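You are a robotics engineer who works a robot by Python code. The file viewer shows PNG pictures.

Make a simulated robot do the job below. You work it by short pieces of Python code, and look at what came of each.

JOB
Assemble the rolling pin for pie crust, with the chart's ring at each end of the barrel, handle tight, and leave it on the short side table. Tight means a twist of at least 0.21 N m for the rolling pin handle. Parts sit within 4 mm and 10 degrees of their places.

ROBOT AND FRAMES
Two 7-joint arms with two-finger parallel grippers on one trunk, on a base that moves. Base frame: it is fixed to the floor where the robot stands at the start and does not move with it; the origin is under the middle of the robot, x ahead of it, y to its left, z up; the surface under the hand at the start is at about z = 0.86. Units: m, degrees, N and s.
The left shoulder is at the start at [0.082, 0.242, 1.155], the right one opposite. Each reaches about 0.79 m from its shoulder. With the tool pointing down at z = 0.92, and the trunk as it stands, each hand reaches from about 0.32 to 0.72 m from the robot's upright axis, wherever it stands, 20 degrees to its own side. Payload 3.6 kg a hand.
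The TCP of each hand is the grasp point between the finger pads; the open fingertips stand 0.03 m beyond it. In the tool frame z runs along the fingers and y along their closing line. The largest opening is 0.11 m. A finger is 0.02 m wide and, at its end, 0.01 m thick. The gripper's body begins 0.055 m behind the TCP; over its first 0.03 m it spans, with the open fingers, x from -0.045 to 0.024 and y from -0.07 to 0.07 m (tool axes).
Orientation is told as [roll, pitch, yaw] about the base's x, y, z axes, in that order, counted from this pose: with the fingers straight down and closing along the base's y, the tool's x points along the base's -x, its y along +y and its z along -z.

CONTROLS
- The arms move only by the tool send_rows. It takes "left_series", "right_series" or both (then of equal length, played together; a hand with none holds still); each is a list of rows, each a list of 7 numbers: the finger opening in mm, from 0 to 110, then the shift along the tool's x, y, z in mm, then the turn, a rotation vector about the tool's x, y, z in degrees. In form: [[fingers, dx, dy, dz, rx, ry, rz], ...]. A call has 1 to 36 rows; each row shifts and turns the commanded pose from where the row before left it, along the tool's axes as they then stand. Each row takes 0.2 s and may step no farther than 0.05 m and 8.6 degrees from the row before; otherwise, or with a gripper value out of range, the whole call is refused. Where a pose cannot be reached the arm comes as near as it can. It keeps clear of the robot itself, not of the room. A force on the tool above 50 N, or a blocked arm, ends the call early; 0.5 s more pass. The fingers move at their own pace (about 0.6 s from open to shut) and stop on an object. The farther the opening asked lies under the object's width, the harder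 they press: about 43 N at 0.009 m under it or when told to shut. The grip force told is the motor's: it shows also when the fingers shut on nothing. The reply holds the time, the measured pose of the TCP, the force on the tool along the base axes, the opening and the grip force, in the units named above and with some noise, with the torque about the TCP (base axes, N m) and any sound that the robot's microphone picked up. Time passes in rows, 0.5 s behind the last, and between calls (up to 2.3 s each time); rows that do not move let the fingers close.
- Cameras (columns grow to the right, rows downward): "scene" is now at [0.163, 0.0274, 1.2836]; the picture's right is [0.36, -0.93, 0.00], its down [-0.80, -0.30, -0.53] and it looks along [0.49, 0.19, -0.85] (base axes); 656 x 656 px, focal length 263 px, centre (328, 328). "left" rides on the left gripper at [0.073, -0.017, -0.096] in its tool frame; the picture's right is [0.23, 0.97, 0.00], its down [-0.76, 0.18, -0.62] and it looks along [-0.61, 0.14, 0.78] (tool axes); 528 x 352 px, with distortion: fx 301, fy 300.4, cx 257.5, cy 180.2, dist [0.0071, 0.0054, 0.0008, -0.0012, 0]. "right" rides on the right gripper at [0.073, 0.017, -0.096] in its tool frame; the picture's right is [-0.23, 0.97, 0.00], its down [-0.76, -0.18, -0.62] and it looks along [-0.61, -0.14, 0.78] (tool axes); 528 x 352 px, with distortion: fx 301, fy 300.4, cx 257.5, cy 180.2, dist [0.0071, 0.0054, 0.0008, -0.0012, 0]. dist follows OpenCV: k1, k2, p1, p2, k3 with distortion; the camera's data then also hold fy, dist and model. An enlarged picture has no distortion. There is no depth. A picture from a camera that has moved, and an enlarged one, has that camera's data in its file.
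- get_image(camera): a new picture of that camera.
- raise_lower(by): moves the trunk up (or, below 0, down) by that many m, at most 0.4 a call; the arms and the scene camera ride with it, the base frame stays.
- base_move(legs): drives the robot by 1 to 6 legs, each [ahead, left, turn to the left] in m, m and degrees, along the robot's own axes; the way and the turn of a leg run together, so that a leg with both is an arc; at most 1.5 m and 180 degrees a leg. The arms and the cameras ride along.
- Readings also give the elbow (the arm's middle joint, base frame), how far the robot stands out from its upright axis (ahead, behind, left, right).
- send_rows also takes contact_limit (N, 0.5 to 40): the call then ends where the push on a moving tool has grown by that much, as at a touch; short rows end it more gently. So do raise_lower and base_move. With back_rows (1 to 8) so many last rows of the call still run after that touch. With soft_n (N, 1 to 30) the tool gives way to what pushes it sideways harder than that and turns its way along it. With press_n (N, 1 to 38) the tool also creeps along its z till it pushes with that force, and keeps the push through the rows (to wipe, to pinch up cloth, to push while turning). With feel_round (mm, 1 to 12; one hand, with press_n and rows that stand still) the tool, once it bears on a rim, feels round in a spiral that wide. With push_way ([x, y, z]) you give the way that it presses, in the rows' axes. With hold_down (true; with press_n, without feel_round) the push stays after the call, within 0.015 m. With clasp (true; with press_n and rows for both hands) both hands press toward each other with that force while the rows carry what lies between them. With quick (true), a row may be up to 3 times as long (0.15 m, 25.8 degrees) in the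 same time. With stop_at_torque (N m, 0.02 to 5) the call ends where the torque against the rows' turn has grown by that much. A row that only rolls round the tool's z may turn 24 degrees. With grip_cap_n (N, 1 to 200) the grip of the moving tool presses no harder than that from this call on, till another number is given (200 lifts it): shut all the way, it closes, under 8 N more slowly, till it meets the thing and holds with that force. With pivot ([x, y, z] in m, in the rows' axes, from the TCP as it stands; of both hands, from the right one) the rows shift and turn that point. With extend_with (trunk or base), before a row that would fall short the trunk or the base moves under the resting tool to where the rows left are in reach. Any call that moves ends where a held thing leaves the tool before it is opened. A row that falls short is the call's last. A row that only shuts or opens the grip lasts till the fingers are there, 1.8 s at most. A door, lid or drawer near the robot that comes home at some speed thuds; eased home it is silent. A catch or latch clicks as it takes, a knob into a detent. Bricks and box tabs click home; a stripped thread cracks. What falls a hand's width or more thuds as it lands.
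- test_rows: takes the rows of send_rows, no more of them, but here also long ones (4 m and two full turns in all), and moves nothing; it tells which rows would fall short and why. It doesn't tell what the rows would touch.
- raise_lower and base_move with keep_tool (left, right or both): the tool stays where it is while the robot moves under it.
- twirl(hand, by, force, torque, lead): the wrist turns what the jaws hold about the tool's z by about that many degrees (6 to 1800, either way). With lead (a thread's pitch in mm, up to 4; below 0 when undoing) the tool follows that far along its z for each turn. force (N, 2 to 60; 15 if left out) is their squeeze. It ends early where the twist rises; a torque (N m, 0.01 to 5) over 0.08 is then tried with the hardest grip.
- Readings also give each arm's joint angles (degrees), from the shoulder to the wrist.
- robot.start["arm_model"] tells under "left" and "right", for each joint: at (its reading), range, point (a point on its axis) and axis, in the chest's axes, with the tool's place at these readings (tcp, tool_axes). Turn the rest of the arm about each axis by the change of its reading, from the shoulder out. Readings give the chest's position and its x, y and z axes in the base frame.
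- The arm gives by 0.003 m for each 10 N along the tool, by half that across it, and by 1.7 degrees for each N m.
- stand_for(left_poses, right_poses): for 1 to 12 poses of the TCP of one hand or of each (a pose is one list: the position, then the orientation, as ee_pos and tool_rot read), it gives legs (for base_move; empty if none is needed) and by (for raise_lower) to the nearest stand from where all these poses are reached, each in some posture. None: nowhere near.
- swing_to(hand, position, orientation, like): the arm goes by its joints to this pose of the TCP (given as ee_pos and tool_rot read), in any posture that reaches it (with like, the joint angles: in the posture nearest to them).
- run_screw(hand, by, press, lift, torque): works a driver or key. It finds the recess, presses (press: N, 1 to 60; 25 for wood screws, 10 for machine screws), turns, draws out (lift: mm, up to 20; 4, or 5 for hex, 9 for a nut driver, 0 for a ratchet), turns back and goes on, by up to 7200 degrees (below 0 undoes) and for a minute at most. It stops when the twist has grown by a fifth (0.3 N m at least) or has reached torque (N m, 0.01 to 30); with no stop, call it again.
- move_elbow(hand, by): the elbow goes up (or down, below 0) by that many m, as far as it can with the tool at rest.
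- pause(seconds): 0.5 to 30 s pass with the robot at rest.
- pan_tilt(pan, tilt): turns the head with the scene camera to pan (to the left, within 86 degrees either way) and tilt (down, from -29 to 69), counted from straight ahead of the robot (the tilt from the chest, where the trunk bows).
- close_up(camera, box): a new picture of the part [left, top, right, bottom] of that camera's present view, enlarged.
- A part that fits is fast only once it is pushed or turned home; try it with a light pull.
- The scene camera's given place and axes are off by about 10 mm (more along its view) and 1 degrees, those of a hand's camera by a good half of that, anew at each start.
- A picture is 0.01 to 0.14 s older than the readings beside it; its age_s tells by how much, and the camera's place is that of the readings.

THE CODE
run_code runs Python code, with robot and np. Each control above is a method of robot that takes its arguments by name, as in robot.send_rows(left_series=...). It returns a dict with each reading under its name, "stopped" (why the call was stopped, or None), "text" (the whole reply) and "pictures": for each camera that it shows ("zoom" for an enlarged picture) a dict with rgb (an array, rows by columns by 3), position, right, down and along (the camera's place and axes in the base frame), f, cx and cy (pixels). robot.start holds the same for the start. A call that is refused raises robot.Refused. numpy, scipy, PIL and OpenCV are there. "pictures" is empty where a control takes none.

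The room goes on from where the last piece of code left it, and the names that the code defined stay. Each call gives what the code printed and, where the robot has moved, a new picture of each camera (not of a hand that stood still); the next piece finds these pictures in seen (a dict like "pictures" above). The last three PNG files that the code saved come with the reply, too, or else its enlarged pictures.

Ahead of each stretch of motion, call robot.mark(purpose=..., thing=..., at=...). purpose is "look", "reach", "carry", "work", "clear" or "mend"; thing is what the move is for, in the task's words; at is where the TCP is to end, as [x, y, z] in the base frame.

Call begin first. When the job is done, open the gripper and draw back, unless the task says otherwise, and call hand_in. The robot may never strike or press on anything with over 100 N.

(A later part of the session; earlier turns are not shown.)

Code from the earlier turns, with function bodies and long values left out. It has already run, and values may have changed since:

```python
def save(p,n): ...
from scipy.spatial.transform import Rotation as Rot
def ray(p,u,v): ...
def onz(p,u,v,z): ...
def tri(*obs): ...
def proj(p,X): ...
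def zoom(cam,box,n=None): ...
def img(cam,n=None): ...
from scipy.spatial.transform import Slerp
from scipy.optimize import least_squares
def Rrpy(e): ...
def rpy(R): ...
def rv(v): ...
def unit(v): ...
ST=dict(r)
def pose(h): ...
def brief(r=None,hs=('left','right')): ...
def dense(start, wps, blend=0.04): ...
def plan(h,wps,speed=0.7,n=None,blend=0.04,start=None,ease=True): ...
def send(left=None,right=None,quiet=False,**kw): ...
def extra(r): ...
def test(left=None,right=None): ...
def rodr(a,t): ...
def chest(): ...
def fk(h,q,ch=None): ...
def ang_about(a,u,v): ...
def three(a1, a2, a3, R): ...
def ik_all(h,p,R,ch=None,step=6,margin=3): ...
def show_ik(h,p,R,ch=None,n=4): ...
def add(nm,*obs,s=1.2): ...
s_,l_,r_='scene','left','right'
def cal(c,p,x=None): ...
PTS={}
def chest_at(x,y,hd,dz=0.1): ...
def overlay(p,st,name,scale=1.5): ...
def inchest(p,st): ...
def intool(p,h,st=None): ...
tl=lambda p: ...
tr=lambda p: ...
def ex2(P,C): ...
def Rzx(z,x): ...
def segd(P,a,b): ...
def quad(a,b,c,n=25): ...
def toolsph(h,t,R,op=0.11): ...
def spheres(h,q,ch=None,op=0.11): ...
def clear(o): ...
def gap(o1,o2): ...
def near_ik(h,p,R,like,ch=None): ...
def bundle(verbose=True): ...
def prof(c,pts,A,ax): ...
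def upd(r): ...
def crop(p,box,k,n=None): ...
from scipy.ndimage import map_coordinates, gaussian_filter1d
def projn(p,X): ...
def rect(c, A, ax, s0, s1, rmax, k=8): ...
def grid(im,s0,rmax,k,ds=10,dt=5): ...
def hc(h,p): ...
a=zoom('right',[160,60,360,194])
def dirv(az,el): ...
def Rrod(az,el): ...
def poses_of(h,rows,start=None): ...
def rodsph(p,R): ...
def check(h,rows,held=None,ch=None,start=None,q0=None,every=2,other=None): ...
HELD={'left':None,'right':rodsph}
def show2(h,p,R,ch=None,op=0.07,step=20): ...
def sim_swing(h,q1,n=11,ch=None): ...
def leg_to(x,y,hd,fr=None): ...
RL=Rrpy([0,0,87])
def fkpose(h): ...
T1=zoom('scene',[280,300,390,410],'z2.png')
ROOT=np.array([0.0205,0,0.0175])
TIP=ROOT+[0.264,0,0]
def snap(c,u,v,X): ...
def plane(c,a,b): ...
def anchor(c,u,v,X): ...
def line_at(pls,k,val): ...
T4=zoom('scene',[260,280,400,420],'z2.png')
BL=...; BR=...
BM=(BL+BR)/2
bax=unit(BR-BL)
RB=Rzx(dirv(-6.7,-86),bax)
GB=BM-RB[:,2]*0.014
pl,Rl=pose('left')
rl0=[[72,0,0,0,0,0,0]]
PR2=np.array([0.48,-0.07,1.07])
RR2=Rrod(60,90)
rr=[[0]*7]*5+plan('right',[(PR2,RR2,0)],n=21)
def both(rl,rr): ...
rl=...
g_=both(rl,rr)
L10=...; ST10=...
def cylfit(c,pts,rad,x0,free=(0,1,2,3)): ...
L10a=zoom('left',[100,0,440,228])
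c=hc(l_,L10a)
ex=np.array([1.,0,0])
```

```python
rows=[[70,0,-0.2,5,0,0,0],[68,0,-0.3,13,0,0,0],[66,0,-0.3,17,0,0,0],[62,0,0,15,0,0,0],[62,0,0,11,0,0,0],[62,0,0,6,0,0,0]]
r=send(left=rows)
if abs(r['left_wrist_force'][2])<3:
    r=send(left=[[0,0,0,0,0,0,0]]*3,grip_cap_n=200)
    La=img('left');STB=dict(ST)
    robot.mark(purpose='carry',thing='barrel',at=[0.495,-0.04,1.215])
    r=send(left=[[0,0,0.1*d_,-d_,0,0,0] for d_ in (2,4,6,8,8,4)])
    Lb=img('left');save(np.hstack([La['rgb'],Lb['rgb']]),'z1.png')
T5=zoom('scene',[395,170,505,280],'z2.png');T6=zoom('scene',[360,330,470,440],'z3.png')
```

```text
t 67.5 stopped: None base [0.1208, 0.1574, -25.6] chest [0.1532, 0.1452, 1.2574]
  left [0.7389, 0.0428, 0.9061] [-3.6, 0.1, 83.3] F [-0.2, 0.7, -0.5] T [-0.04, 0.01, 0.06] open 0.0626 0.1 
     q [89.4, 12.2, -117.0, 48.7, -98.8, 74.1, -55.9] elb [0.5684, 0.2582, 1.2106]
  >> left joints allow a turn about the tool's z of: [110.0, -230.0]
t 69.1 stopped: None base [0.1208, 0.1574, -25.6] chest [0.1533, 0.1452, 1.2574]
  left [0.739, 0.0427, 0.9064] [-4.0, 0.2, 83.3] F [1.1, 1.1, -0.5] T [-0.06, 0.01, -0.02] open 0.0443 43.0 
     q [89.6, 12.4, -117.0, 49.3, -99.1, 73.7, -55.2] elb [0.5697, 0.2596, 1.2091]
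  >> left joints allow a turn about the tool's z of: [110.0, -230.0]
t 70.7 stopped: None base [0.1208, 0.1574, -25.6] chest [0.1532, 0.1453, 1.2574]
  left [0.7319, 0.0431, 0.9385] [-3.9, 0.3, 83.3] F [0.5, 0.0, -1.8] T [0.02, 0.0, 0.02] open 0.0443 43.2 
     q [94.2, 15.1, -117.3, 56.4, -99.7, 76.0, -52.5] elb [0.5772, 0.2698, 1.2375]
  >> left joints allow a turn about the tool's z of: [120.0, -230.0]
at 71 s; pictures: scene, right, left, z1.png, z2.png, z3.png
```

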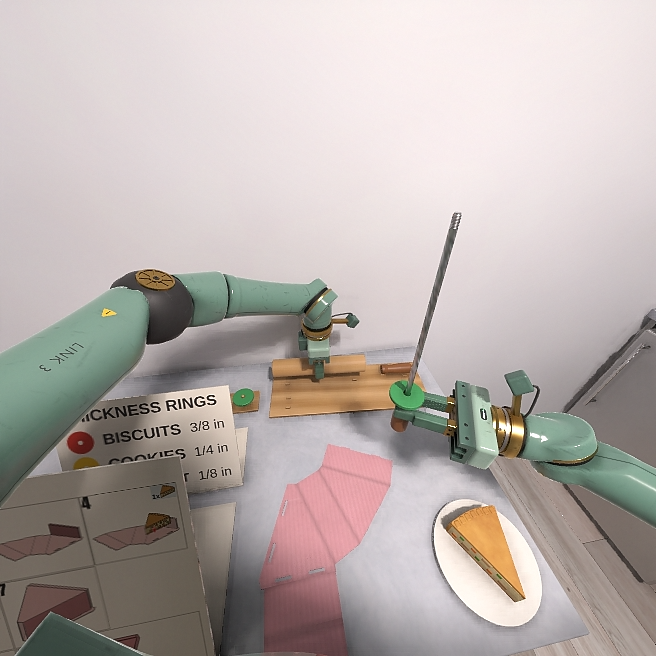

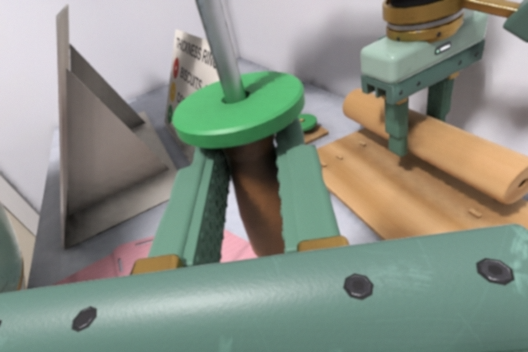

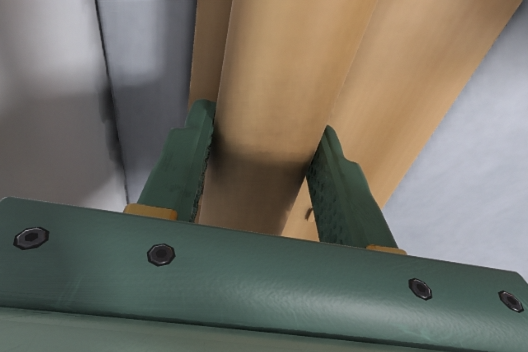

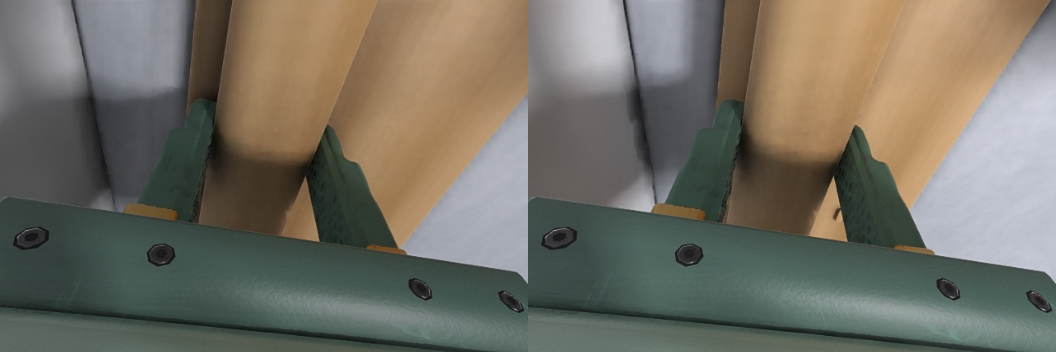

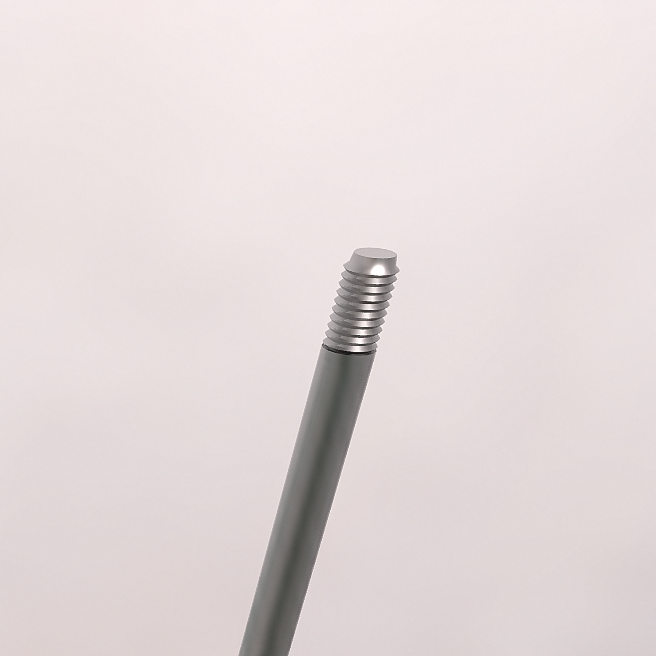

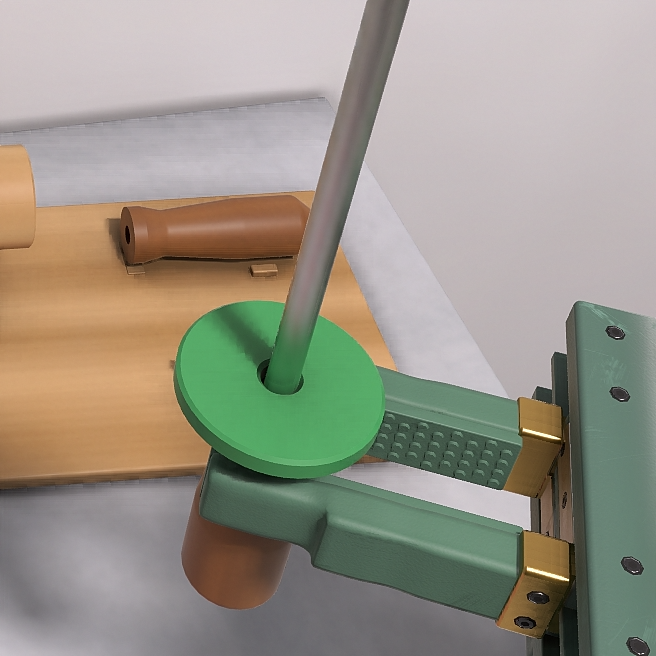

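```python
for st in (ST10,STB,ST):
    p_,R_=np.array(st['right_ee_pos']),Rrpy(st['right_tool_rot']);t,Rf,_,_=fk('right',st['right_joint angles'],(np.array(st['chest position']),np.array(st['chest axes']).T));print(p_+R_@TIP,t+Rf@TIP,st['right_joint angles'])
p,R=pose('right')
tp=snap(cal(s_,T5),375,253,p+R@TIP);rt=snap(cal(s_,T6),286,376,p+R@(ROOT+[.008,0,0]));print(R.T@(tp-p),R.T@(rt-p),tp,unit(tp-rt))
b=zoom('right',[160,0,360,134]);save(b,'z1.png')
print(cylfit(hc(r_,a),[(139,0),(181,138),(201,0),(237,128)],0.004,[0,0.0175,0,0],(0,2)))
BZ=0.016
def barsph(p,R): return [(p+R@[x,0,BZ],0.024) for x in np.linspace(-0.1,0.1,9)]
HELD['left']=barsph
d=unit(tp-rt);RV=Rzx(np.cross(d,np.cross(dirv(-115,0),d)),d);PV=tp+d*(0.118+0.025)-RV[:,2]*BZ;print(PV)
pl,Rl=pose('left');sl=Slerp([0,1],Rot.from_matrix([Rl,RV]))
rl=plan('left',[(pl+[-0.04,0,0.1],sl(0.1).as_matrix(),0),(PV+[0.09,0.03,0.0],RV,0),(PV,RV,0)],speed=0.7,blend=0.06);print(len(rl))
check('left',rl);test(left=rl)
```

```text
[ 0.4873 -0.0546  1.3536] [ 0.4865 -0.0539  1.354 ] [53.4, 50.5, -72.0, 108.8, -27.7, 34.9, -111.3]
[ 0.487  -0.0563  1.3538] [ 0.4861 -0.0559  1.355 ] [53.0, 50.4, -71.6, 108.8, -27.4, 35.1, -111.6]
[ 0.4867 -0.0566  1.3538] [ 0.486  -0.0558  1.355 ] [53.0, 50.4, -71.6, 108.8, -27.4, 35.1, -111.6]
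[0.2834 0.     0.0207] [ 0.028  -0.0005  0.0179] [ 0.4883 -0.0539  1.3527] [0.005  0.0034 1.    ]
(array([ 0.0009,  0.0175, -0.0111,  0.    ]), array([-0.03,  0.2 , -0.03,  0.19]))
[ 0.4958 -0.0389  1.4956]
24
0 [0.731 0.043 0.94 ] [  94   15 -117   57 -100   76  -53] [0.58 0.27 1.24] [0.069, 0.011, 0.415, 0.039] 0.164
2 [0.718 0.043 0.974] [  98   20 -114   66 -101   77  -50] [0.58 0.3  1.26] [0.08, 0.024, 0.415, 0.068] 0.152
4 [0.694 0.042 1.037] [ 103   27 -109   78 -100   79  -47] [0.59 0.34 1.29] [0.095, 0.045, 0.415, 0.12] 0.143
6 [0.677 0.036 1.101] [ 105   33 -101   84  -95   79  -49] [0.58 0.37 1.3 ] [0.1, 0.056, 0.414, 0.167] 0.128
8 [0.663 0.029 1.165] [107  38 -95  87 -87  77 -52] [0.58 0.39 1.31] [0.105, 0.065, 0.391, 0.215] 0.127
10 [0.648 0.021 1.229] [107  40 -88  88 -79  76 -55] [0.58 0.41 1.31] [0.107, 0.075, 0.376, 0.265] 0.112
12 [0.633 0.014 1.293] [107  41 -80  87 -71  74 -56] [0.58 0.41 1.31] [0.108, 0.085, 0.371, 0.318] 0.098
14 [0.618 0.007 1.357] [106  40 -73  86 -64  71 -56] [0.58 0.41 1.31] [0.108, 0.093, 0.374, 0.326] 0.101
16 [ 0.603 -0.     1.421] [106  38 -66  83 -57  67 -56] [0.58 0.4  1.31] [0.109, 0.098, 0.385, 0.326] 0.096
18 [ 0.586 -0.008  1.482] [106  35 -61  81 -50  61 -56] [0.58 0.38 1.32] [0.111, 0.107, 0.403, 0.326] 0.074
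20 [ 0.532 -0.027  1.496] [108  34 -62  91 -48  49 -46] [0.58 0.38 1.33] [0.115, 0.159, 0.406, 0.326] 0.028
22 [ 0.497 -0.039  1.496] [109  33 -63  96 -51  42 -38] [0.58 0.37 1.33] [0.117, 0.194, 0.411, 0.326] 0.012
23 [ 0.496 -0.039  1.496] [109  33 -63  96 -51  42 -37] [0.58 0.37 1.33] [0.117, 0.195, 0.411, 0.326] 0.011
every row is in reach
at 71 s; pictures: scene, z1.png
```

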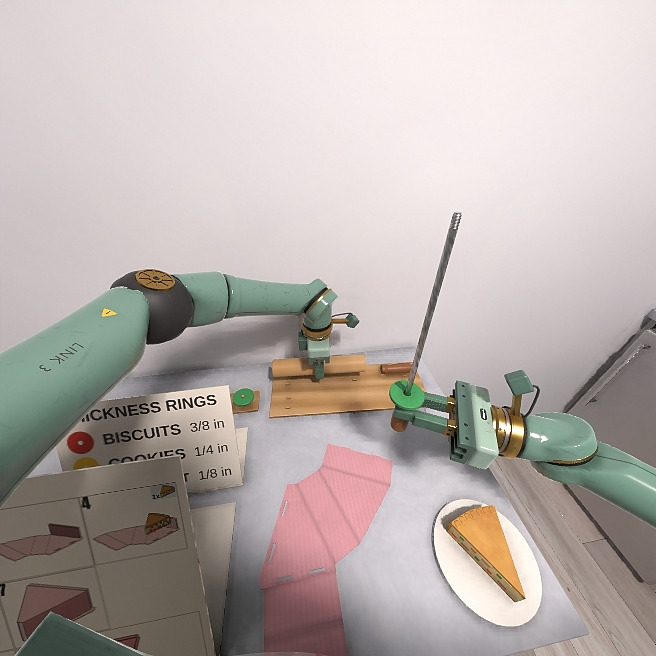

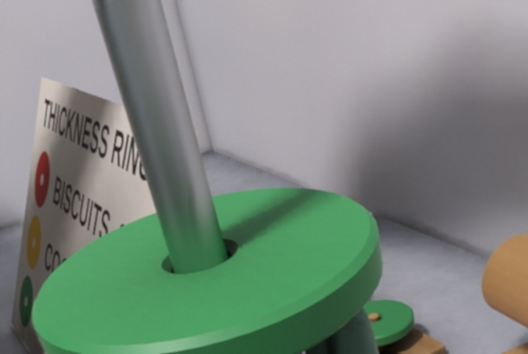

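```python
rl=plan('left',[(pl+[-0.04,0,0.1],sl(0.1).as_matrix(),0),(PV+[0.09,0.03,0.0],RV,0),(PV+[0.02,0.007,0],RV,0),(PV-0.012*d,RV,0)],speed=0.7,blend=0.05)
r=send(left=rl+[[0]*7]*2);brief(r,['right'])
U1=zoom('scene',[410,120,520,230],'z1.png');U2=zoom('scene',[370,0,656,286],'z2.png');STU=dict(ST)
```

```text
t 76.4 stopped: None base [0.1208, 0.1574, -25.6] chest [0.1529, 0.1458, 1.2558]
  left [0.4956, -0.0416, 1.4846] [119.4, 89.5, -175.4] F [0.4, -0.7, -2.3] T [0.06, -0.04, 0.04] open 0.0443 42.7 
     q [108.5, 33.4, -64.3, 97.9, -50.3, 40.0, -37.5] elb [0.578, 0.3788, 1.3304]
  >> left joints allow a turn about the tool's z of: [140.0, -290.0]
t 76.4 stopped: None base [0.1208, 0.1574, -25.6] chest [0.1529, 0.1458, 1.2558]
  right [0.4785, -0.0706, 1.0692] [-175.8, 89.8, 64.0] F [-0.1, -0.6, -0.9] T [-0.04, 0.03, -0.01] open 0.0232 42.6 
     q [53.3, 50.5, -71.9, 108.9, -27.1, 35.0, -111.8] elb [0.1243, -0.3567, 1.1131]
at 76 s; pictures: scene, left, z1.png, z2.png
```

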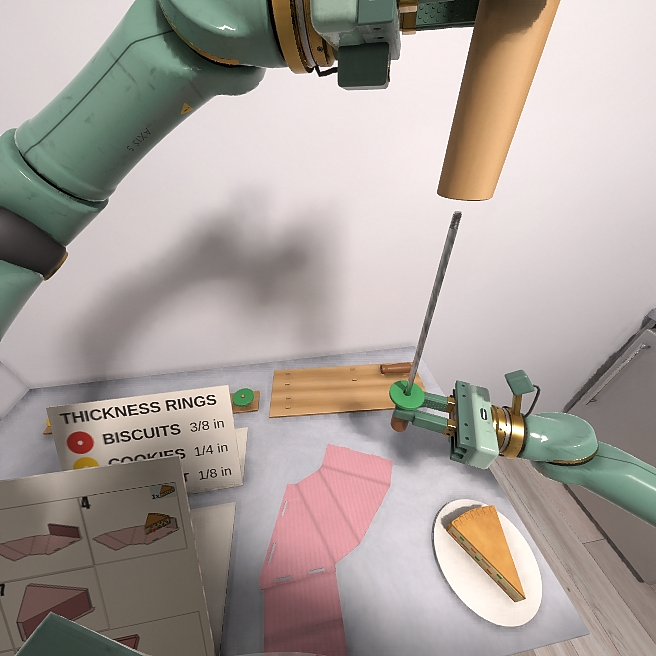

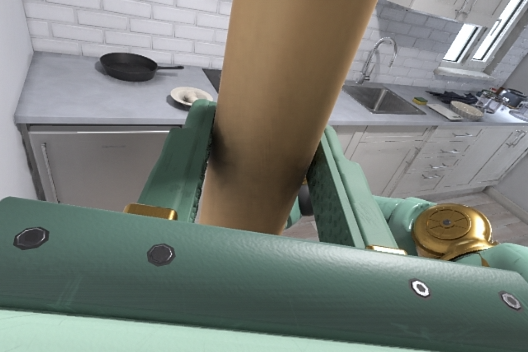

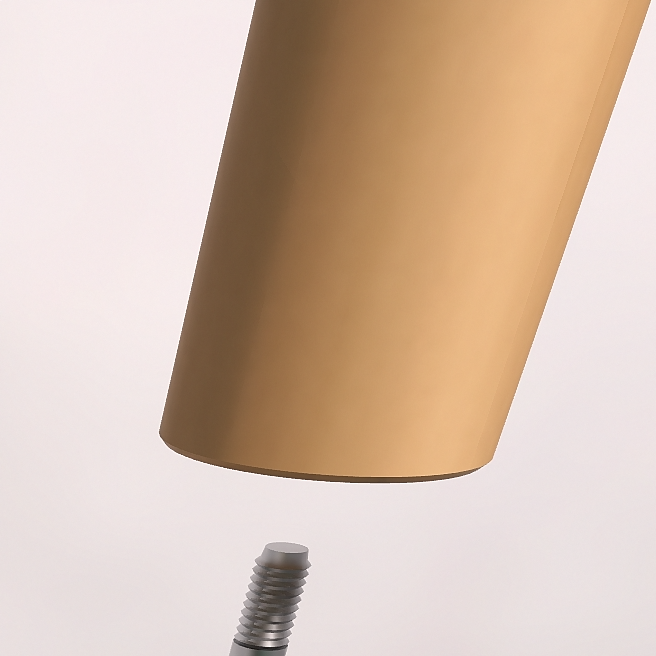

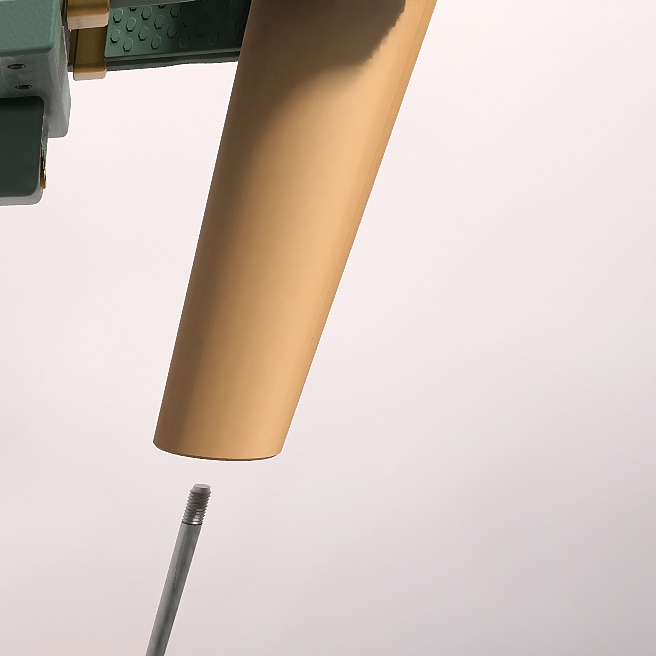

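```python
U3=zoom('scene',[340,205,520,385])
robot.mark(purpose='look',thing='barrel',at=list(map(float,pose('left')[0])))
r=upd(robot.pan_tilt(pan=-32,tilt=30));brief(r)
W0=img('scene');uv=proj(cal(s_,W0),tp+0.02*d);print(uv,W0['position'],U1['position'])
def zat(cam,X,half,n=None,base=None):
    base=base or img(cam);uv=proj(cal(cam,base),X);W,Hh=(656,656) if cam=='scene' else (528,352);hv=half*Hh/W
    u=np.clip(uv[0],half,W-half);v=np.clip(uv[1],hv,Hh-hv);return zoom(cam,[u-half,v-hv,u+half,v+hv],n)
W1=zat('scene',tp+0.015*d,55,'z1.png',W0);W2=zat('scene',tp+0.06*d,140,'z2.png',W0);W3=zat('scene',tp-0.1*d,105,'z3.png',W0)
```

```text
t 78.0 stopped: None base [0.1208, 0.1574, -25.6] chest [0.1529, 0.1458, 1.2558]
  left [0.4956, -0.0416, 1.4845] [118.8, 89.6, -176.2] F [0.1, -0.4, -1.8] T [0.01, -0.02, -0.02] open 0.0443 43.4 
     q [108.5, 33.4, -64.3, 97.8, -50.3, 40.1, -37.5] elb [0.578, 0.3788, 1.3304]
  right [0.4785, -0.0706, 1.0692] [-176.2, 89.8, 63.6] F [-0.1, 0.2, -0.9] T [-0.02, 0.02, 0.03] open 0.0232 42.8 
     q [53.3, 50.5, -71.9, 108.9, -27.1, 35.0, -111.8] elb [0.1243, -0.3567, 1.1131]
[122.2801 255.9147] [0.2269 0.0489 1.4289] [0.2679 0.1183 1.4147]
at 78 s; pictures: scene, z1.png, z2.png, z3.png
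```

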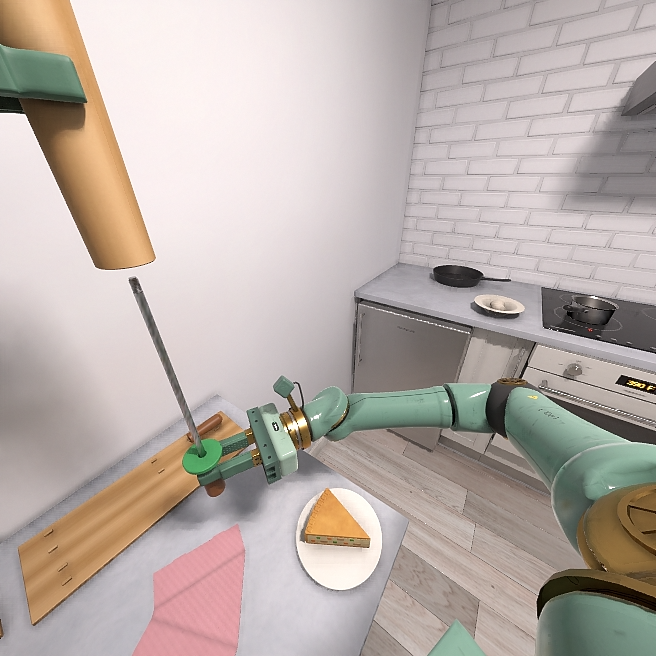

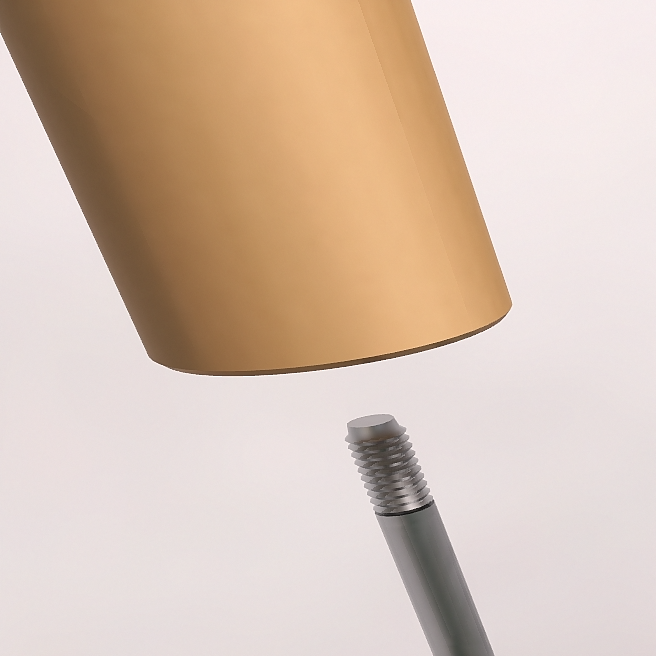

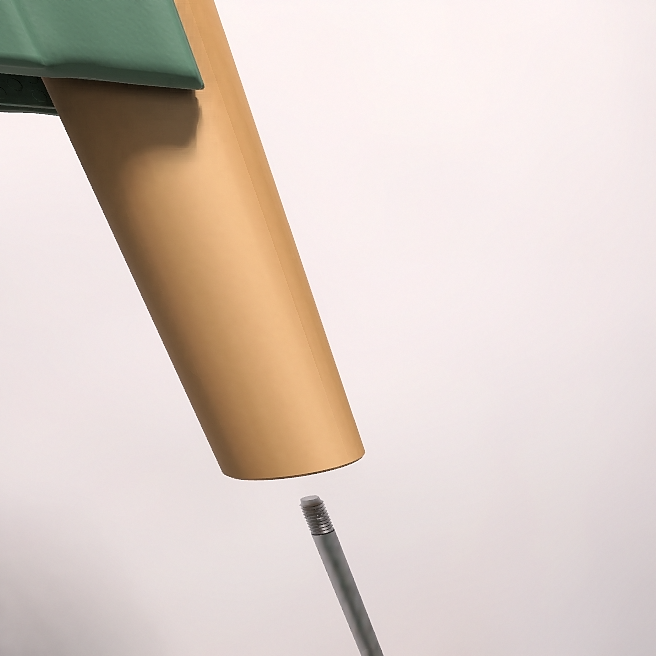

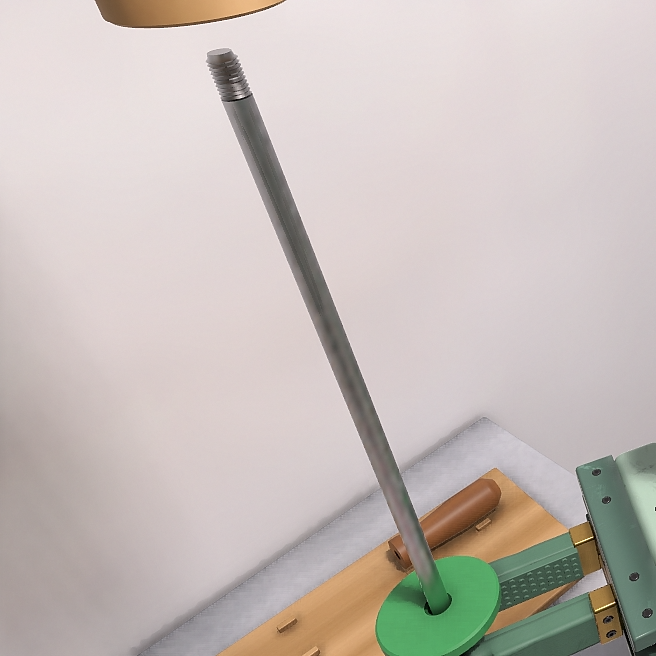

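```python
def sil(c,A,ax,s0,s1,rad,tol=7,k=8):
    rm=rad+tol;im=rect(c,A,ax,s0,s1,rm,k);n=unit(np.cross(ax,A-c['position']));mids=[];ws=[]
    for j in range(8,im.shape[1]-8,16):
        col=gaussian_filter1d(im[:,j-6:j+7].mean(1),1.5,axis=0);g=np.linalg.norm(np.gradient(col,axis=0),axis=1);N=len(g)
        best=max(((g[i]*g[i+w],i,i+w) for w in range(int(2*rad*k*0.93),int(2*rad*k*1.08)) for i in range(4,N-w-4)))
        es=[]
        for i in best[1:]:
            w=g[i-3:i+4]**2;t=((np.arange(i-3,i+4)*w).sum()/w.sum()/k-rm)/1000;es.append(unit(A+ax*(s0+j/k)/1000+n*t-c['position']))
        mids.append(unit(es[0]+es[1]));ws.append((best[2]-best[1])/k)
    M=np.array(mids);nn=np.linalg.svd(M)[2][-1]
    for _ in range(3):
        res=np.abs(M@nn);ok=res<=max(np.median(res)*2.5,1e-4);nn=np.linalg.svd(M[ok])[2][-1]
    return (nn,nn@c['position']),round(float(np.median(ws)),2),round(float(np.std(M[ok]@nn)*np.linalg.norm(A-c['position'])*1000),3)
def axis_from(views,A,ax,s0,s1,rad):
    ps=[]
    for v in views:
        pl_,w,e=sil(cal(s_,v),A,ax,s0,s1,rad);ps.append(pl_);print('  w',w,'rms',e)
    X=np.linalg.solve(np.array([ps[0][0],ps[1][0],ax]),[ps[0][1],ps[1][1],ax@A]);a=unit(np.cross(ps[0][0],ps[1][0]));return X,a*np.sign(a@ax)
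Xb,ab=axis_from([U1,W1],tp,d,19,52,22.25);Xb2,ab2=axis_from([U2,W2],tp,d,19,110,22.25);Xr,ar=axis_from([U3,W3],tp,d,-150,-18,4)
tt=tri((cal(s_,U1),287,548.5),(cal(s_,W1),371,421))
print(Xb,ab,'\n',Xb2,ab2,'\n',Xr,ar,tt)
pl,Rl=pose('left');pr,Rr=pose('right');print('kin',pl+Rl@[-0.13,0,BZ],Rl[:,0],pr+Rr@TIP,Rr[:,0])
```

```text
w 44.62 rms 0.002
  w 44.62 rms 0.002
  w 44.62 rms 0.006
  w 44.5 rms 0.01
  w 7.88 rms 0.008
  w 7.88 rms 0.008
[ 0.49   -0.0561  1.3527] [ 0.0101 -0.0059  0.9999] 
 [ 0.49   -0.056   1.3527] [ 0.0093 -0.0053  0.9999] 
 [ 0.4901 -0.0554  1.3527] [0.0044 0.0007 1.    ] (array([ 0.4903, -0.0555,  1.3522]), [0.0002, 0.0002])
kin [ 0.4879 -0.0562  1.3546] [0.007  0.0005 1.    ] [ 0.4869 -0.0564  1.3538] [-0.0016 -0.0031  1.    ]
at 78 s; pictures: none, as the robot has not moved
```

```python
rot=np.cross(ab2,ar)*0.8;Rc=Rot.from_rotvec(rot).as_matrix();piv=pl+Rl@[-0.13,0,BZ]
sh=(Rc@(pl-piv)+piv+(Xr-Xb2))-pl
dn=-(Rc@Rl).T@ar;print(Rl.T@sh,dn,np.degrees(Rl.T@rot))
h_=list(Rl.T@sh*500+dn*2.5)+list(np.degrees(Rl.T@rot)/2)
rows=[[0]+h_]*2+[[0]+list(dn*4.5)+[0,0,0]]*10
robot.mark(purpose='carry',thing='barrel',at=[0.495,-0.042,1.215])
r=send(left=[list(map(float,x)) for x in rows],contact_limit=3);brief(r,['right'])
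```

```text
[-0.      0.0009 -0.001 ] [-1.      0.0032 -0.0036] [-0.0007  0.1537  0.3232]
t 80.8 stopped: None base [0.1208, 0.1574, -25.6] chest [0.1529, 0.1457, 1.2558]
  left [0.496, -0.0404, 1.4318] [178.8, 89.6, -116.1] F [0.3, 0.4, -3.1] T [0.03, 0.02, -0.01] open 0.0443 42.4 
     q [101.8, 36.3, -64.6, 104.6, -51.2, 35.6, -39.4] elb [0.5857, 0.3895, 1.2972]
  >> left joints allow a turn about the tool's z of: [140.0, -300.0]
t 80.8 stopped: None base [0.1208, 0.1574, -25.6] chest [0.1529, 0.1457, 1.2558]
  right [0.4785, -0.0706, 1.0691] [-136.8, 89.8, 103.1] F [0.8, 0.9, -1.0] T [-0.03, 0.12, -0.04] open 0.0232 42.8 
     q [53.4, 50.5, -72.0, 108.9, -27.1, 35.0, -111.6] elb [0.1243, -0.3567, 1.1131]
at 81 s; pictures: scene, right, left
```

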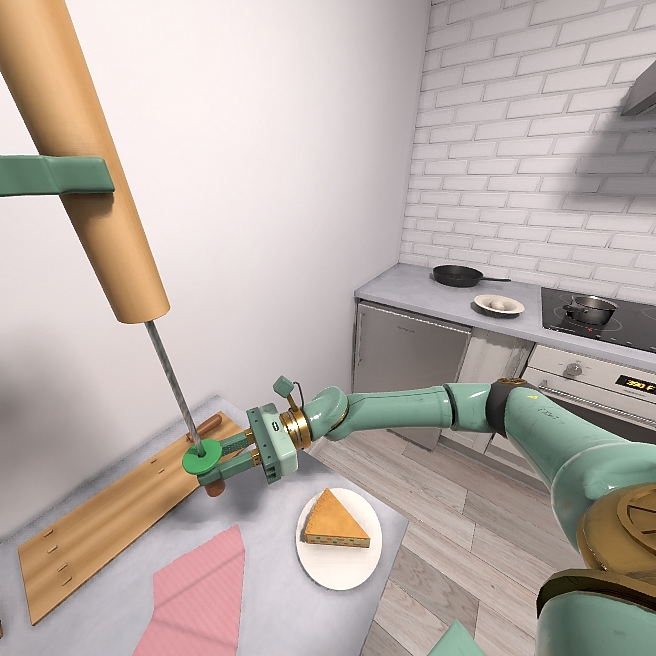

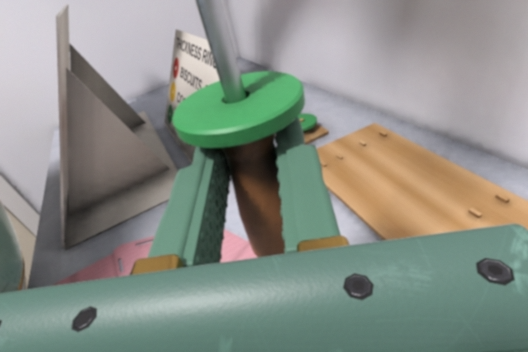

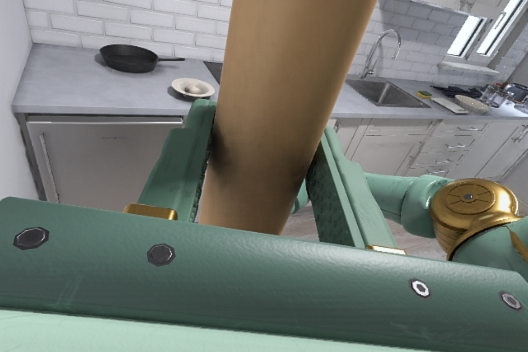

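```python
pl,Rl=pose('left');dn=-Rl.T@unit(ar+[0.006,0,0])
rows=[list(map(float,[0]+list(dn*10)+[0,0,0]))]*14
check('left',rows+rows[:8],every=7)
r=send(left=rows,contact_limit=3);brief(r,['right']);cl=clear(spheres('left',ST['left_joint angles']));print(cl)
if not r['stopped'] and cl['cards']>0.05 and np.linalg.norm(r['right_wrist_torque'])<0.2:
    dn=-Rl.T@ar
    rows=[list(map(float,[0]+list(dn*k_)+[0,0,0])) for k_ in [10]*7+[2]*7]
    r=send(left=rows,contact_limit=2.5);brief(r,['right']);print(clear(spheres('left',ST['left_joint angles'])))
```

```text
0 [ 0.496 -0.04   1.422] [101  37 -65 105 -50  35 -41] [0.58 0.39 1.29] [0.096, 0.195, 0.394, 0.324] -0.029
7 [ 0.495 -0.04   1.352] [ 90  39 -65 111 -53  31 -45] [0.58 0.4  1.24] [0.073, 0.195, 0.384, 0.324] -0.027
14 [ 0.494 -0.041  1.282] [ 80  40 -66 114 -54  29 -53] [0.58 0.41 1.2 ] [0.044, 0.196, 0.376, 0.282] -0.027
21 [ 0.494 -0.041  1.212] [ 69  40 -67 114 -53  28 -65] [0.56 0.42 1.15] [0.015, 0.197, 0.37, 0.228] -0.028
t 86.9 stopped: None base [0.1208, 0.1574, -25.6] chest [0.1529, 0.1459, 1.2558]
  left [0.493, -0.0379, 1.2933] [-138.5, 89.6, -73.3] F [-0.1, -0.9, -2.3] T [-0.24, -0.06, 0.05] open 0.0443 42.7 
     q [81.4, 40.2, -65.9, 114.9, -54.6, 28.6, -50.9] elb [0.5783, 0.4131, 1.2078]
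  >> left joints allow a turn about the tool's z of: [130.0, -330.0]
t 86.9 stopped: None base [0.1208, 0.1574, -25.6] chest [0.1529, 0.1459, 1.2558]
  right [0.4785, -0.0703, 1.0691] [113.1, 89.8, -6.9] F [-0.2, 1.3, -1.6] T [-0.21, 0.01, 0.03] open 0.0229 42.9 
     q [53.4, 50.5, -72.0, 108.9, -27.2, 34.9, -111.8] elb [0.1243, -0.3567, 1.1131]
{'cards': 0.049, 'wall': 0.199, 'lwall': 0.374, 'tab': 0.289}
at 87 s; pictures: scene, right, left
```

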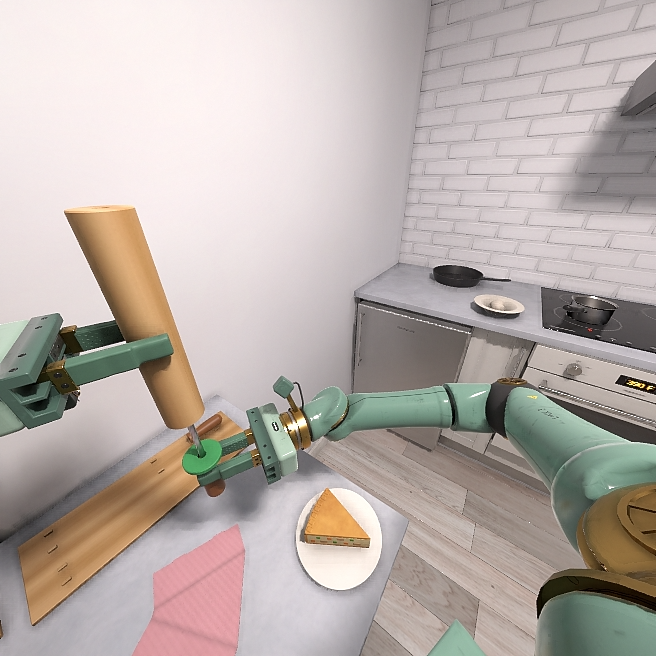

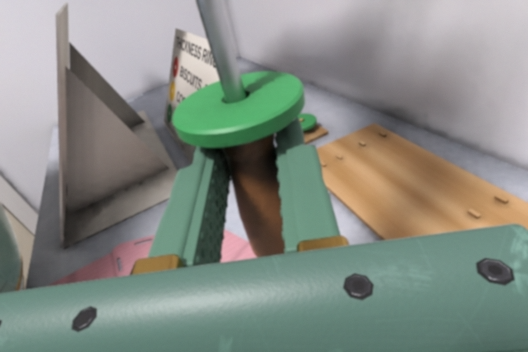

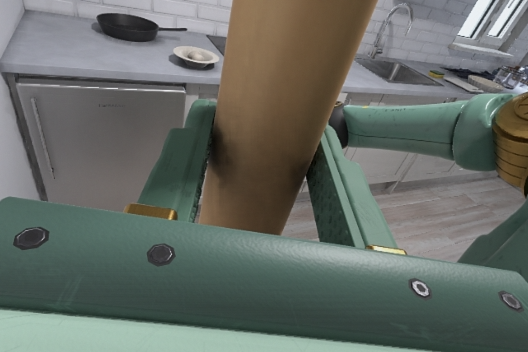

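```python
pl,Rl=pose('left');pr,Rr=pose('right');rl=[];rr=[]
for i,k_ in enumerate([10]*7+[2]*8):
    lat=np.array([0.3,-0.85,0]) if i<3 else np.zeros(3)
    rl.append(list(map(float,[0]+list(Rl.T@(-ar*k_*0.35+lat))+[0,0,0])));rr.append(list(map(float,[0]+list(Rr.T@(ar*k_*0.65))+[0,0,0])))
robot.mark(purpose='carry',thing='barrel',at=[0.494,-0.040,1.265])
r=send(left=rl,right=rr,contact_limit=2.5);print(clear(spheres('left',ST['left_joint angles'])))
zoom('right',[140,20,360,167],'z1.png');zat('scene',pose('right')[0]+pose('right')[1]@TIP,55,'z2.png');
```

```text
t 89.2 stopped: stopped in row 7 (right hand): the force on the tool changed by as much as was asked; the commanded pose now lies on the row's line, as far along as the tool got base [0.1208, 0.1574, -25.6] chest [0.1527, 0.1458, 1.2562]
  left [0.4949, -0.0424, 1.2724] [8.2, 89.9, 73.4] F [-0.2, 1.6, -2.8] T [0.25, 0.03, -0.02] open 0.0443 43.7 
     q [79.4, 39.9, -66.9, 114.5, -54.1, 28.3, -53.7] elb [0.5791, 0.4096, 1.1994]
  right [0.4794, -0.0713, 1.1042] [-161.2, 89.5, 78.4] F [0.6, -1.6, -1.7] T [0.08, 0.04, 0.01] open 0.0229 42.8 
     q [57.6, 52.2, -72.0, 112.5, -26.9, 32.5, -105.7] elb [0.1254, -0.3619, 1.1316]
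  >> left joints allow a turn about the tool's z of: [130.0, -330.0]
  >> right joints allow a turn about the tool's z of: [350.0, -90.0]
  >> stopped in row 7 (right hand): the force on the tool changed by as much as was asked; the commanded pose now lies on the row's line, as far along as the tool got
{'cards': 0.043, 'wall': 0.198, 'lwall': 0.375, 'tab': 0.28}
at 89 s; pictures: scene, right, left, z1.png, z2.png
```

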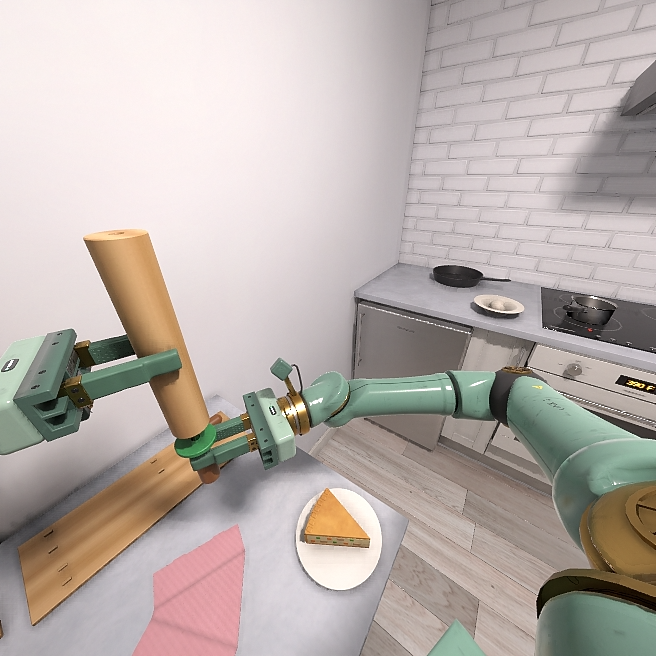

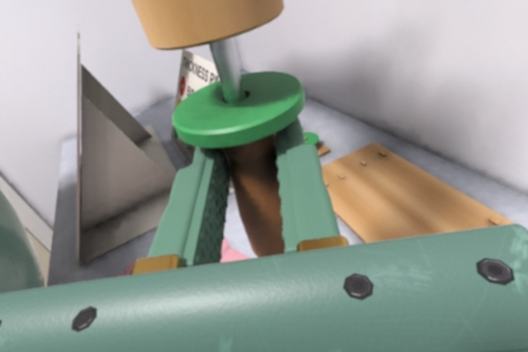

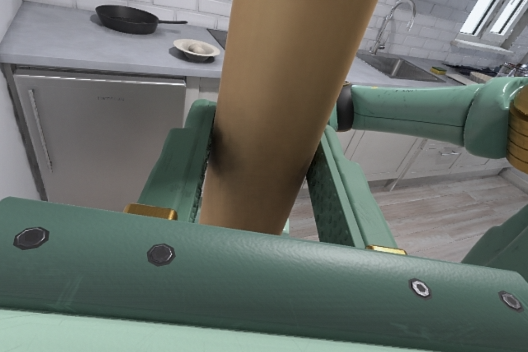

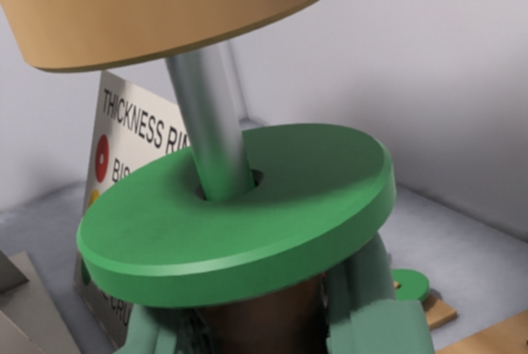

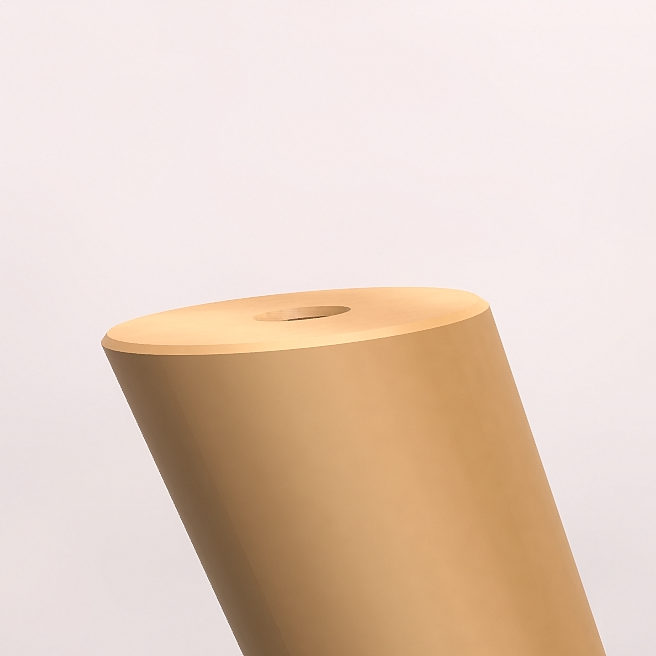

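```python
pl,Rl=pose('left');rl=[]
for i,k_ in enumerate([4,5,5,4,2,1.5,1.5,1.5,1.5]):
    lat=np.array([-0.1,0.5,0]) if i<2 else np.zeros(3)
    rl.append(list(map(float,[0]+list(Rl.T@(-ar*k_+lat))+[0,0,0])))
r=send(left=rl,contact_limit=3.5);brief(r,['right']);print(clear(spheres('left',ST['left_joint angles'])))
zoom('right',[140,20,360,167],'z1.png');zat('scene',pose('right')[0]+pose('right')[1]@TIP,55,'z2.png');
```

```text
t 91.4 stopped: None base [0.1208, 0.1574, -25.6] chest [0.1529, 0.1459, 1.2562]
  left [0.4948, -0.0419, 1.2478] [-142.3, 89.8, -77.2] F [-0.1, -0.5, -1.1] T [0.02, 0.05, 0.0] open 0.0443 43.3 
     q [74.7, 39.9, -66.3, 114.5, -54.4, 28.5, -57.9] elb [0.573, 0.411, 1.1737]
  >> left joints allow a turn about the tool's z of: [120.0, -340.0]
t 91.4 stopped: None base [0.1208, 0.1574, -25.6] chest [0.1529, 0.1459, 1.2562]
  right [0.4794, -0.0702, 1.1035] [-173.7, 89.8, 66.4] F [0.5, -0.5, -3.0] T [-0.02, -0.01, 0.01] open 0.0229 43.0 
     q [58.0, 52.2, -72.3, 112.4, -27.1, 32.5, -105.4] elb [0.1259, -0.3644, 1.1325]
{'cards': 0.03, 'wall': 0.196, 'lwall': 0.372, 'tab': 0.26}
at 91 s; pictures: scene, right, left, z1.png, z2.png
```

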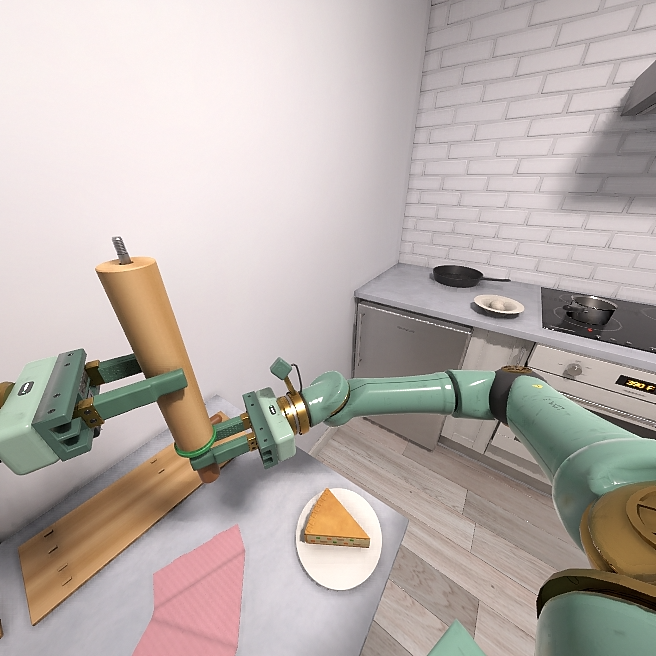

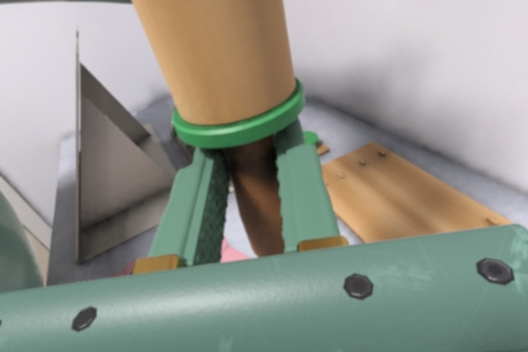

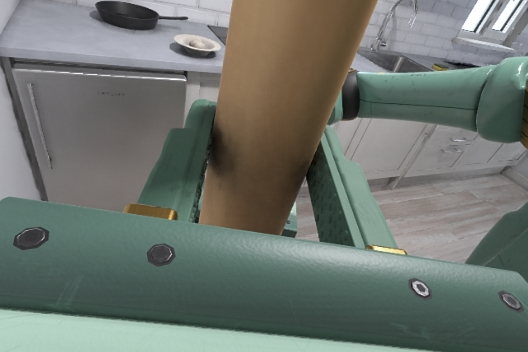

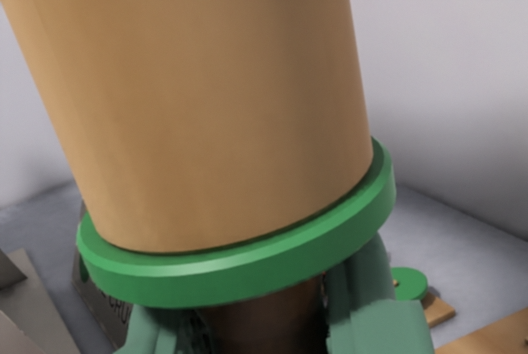

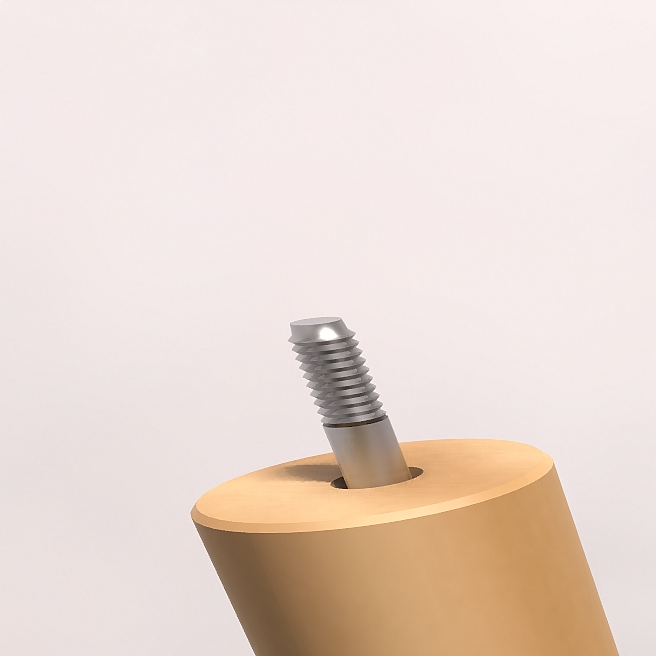

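```python
def pinsph(p,R): return rodsph(p,R)+[(p+R@[x,0,0.018],0.025) for x in np.linspace(0.04,0.245,9)]
HELD['left']=None;HELD['right']=pinsph
G2=onz(cal(s_,T1 ),*proj(cal(s_,T1),PTS['peg1']+[0.003,-0.002,0]),0.885)
print(G2, onz(cal(s_,W0),3,632,0.866), PTS['rbN'])
G2=np.array([0.705,0.240,0.885])
pl,Rl=pose('left');pr,Rr=pose('right');sl=Slerp([0,1],Rot.from_matrix([Rl,RL]))
rl=plan('left',[(pl-Rl[:,2]*0.07+[0,0,0.02],Rl,76),([0.69,0.19,1.13],RL,76),([G2[0],G2[1],1.04],RL,74)],n=22,blend=0.05,start=(pl,Rl,76))
PR3=np.array([0.465,-0.10,1.0]);RR3=Rrod(60,78)
rr=[[0]*7]*4+plan('right',[(PR3,RR3,0)],n=18)
q=check('left',rl);check('right',rr,every=7);print(both(rl,rr));test(left=rl,right=rr)
st_=(np.array([G2[0],G2[1],1.04]),RL,74);q=check('left',plan('left',[([G2[0],G2[1],0.902],RL,62)],start=st_),start=st_,q0=q)
```

```text
[0.7071 0.2385 0.885 ] [0.6739 0.2045 0.866 ] [0.6708 0.2076 0.8643]
0 [ 0.495 -0.04   1.248] [ 75  40 -66 114 -54  29 -58] [0.57 0.41 1.18] [0.03, 0.195, 0.373, 0.261] 0.008
2 [0.516 0.003 1.262] [ 72  47 -59 116 -51  36 -62] [0.56 0.45 1.18] [0.029, 0.176, 0.335, 0.26] 0.027
4 [0.541 0.039 1.253] [ 77  54 -62 115 -55  45 -59] [0.56 0.48 1.2 ] [0.046, 0.158, 0.302, 0.289] 0.057
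6 [0.565 0.063 1.234] [ 87  57 -70 113 -63  55 -54] [0.55 0.5  1.24] [0.066, 0.145, 0.287, 0.321] 0.083
8 [0.589 0.087 1.214] [ 93  58 -74 110 -73  67 -51] [0.55 0.5  1.25] [0.078, 0.13, 0.284, 0.325] 0.112
10 [0.612 0.111 1.195] [ 99  58 -80 107 -83  78 -51] [0.55 0.5  1.27] [0.089, 0.112, 0.287, 0.305] 0.143
12 [0.636 0.135 1.175] [104  56 -86 103 -93  89 -52] [0.56 0.49 1.29] [0.096, 0.094, 0.296, 0.283] 0.176
14 [0.659 0.159 1.156] [ 110   53  -95   99 -100   97  -54] [0.56 0.48 1.31] [0.106, 0.076, 0.309, 0.262] 0.195
16 [0.683 0.183 1.136] [ 114   49 -104   95 -108  104  -56] [0.56 0.46 1.32] [0.083, 0.058, 0.328, 0.244] 0.209
18 [0.698 0.215 1.085] [ 109   52 -106   96 -113  102  -57] [0.56 0.47 1.3 ] [0.042, 0.046, 0.315, 0.193] 0.236
20 [0.705 0.239 1.041] [ 105   55 -108   96 -114   95  -57] [0.56 0.48 1.28] [0.041, 0.04, 0.301, 0.149] 0.257
21 [0.705 0.24  1.04 ] [ 105   55 -108   96 -114   95  -57] [0.56 0.48 1.28] [0.042, 0.039, 0.3, 0.148] 0.257
0 [ 0.479 -0.07   1.104] [  58   52  -72  112  -28   33 -105] [ 0.13 -0.36  1.13] [0.282, 0.3, 0.851, 0.17] -0.008
7 [ 0.477 -0.076  1.084] [  56   52  -72  111  -32   35 -104] [ 0.12 -0.36  1.13] [0.286, 0.302, 0.851, 0.149] -0.009
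14 [ 0.47  -0.089  1.039] [  56   53  -76  107  -34   36 -107] [ 0.12 -0.36  1.13] [0.288, 0.304, 0.851, 0.103] -0.009
21 [ 0.465 -0.1    1.   ] [  57   53  -80  104  -36   37 -109] [ 0.12 -0.36  1.13] [0.284, 0.3, 0.851, 0.064] -0.01
[0.008 0.009 0.027 0.046 0.057 0.069 0.083 0.098 0.113 0.129 0.146 0.163
 0.176 0.179 0.184 0.189 0.196 0.208 0.226 0.244 0.251 0.251]
every row is in reach
0 [0.705 0.24  1.029] [ 103   55 -107   95 -115   94  -56] [0.56 0.48 1.27] [0.043, 0.039, 0.301, 0.137] 0.257
2 [0.705 0.24  0.971] [  96   53 -108   93 -116   86  -53] [0.56 0.48 1.25] [0.01, 0.039, 0.308, 0.079] 0.263
4 [0.705 0.24  0.913] [  88   51 -107   88 -117   79  -51] [0.57 0.47 1.22] [0.023, 0.039, 0.319, 0.021] 0.268
5 [0.705 0.24  0.902] [  86   50 -106   87 -117   78  -51] [0.56 0.46 1.21] [0.028, 0.039, 0.321, 0.01] 0.269
at 91 s; pictures: scene
```

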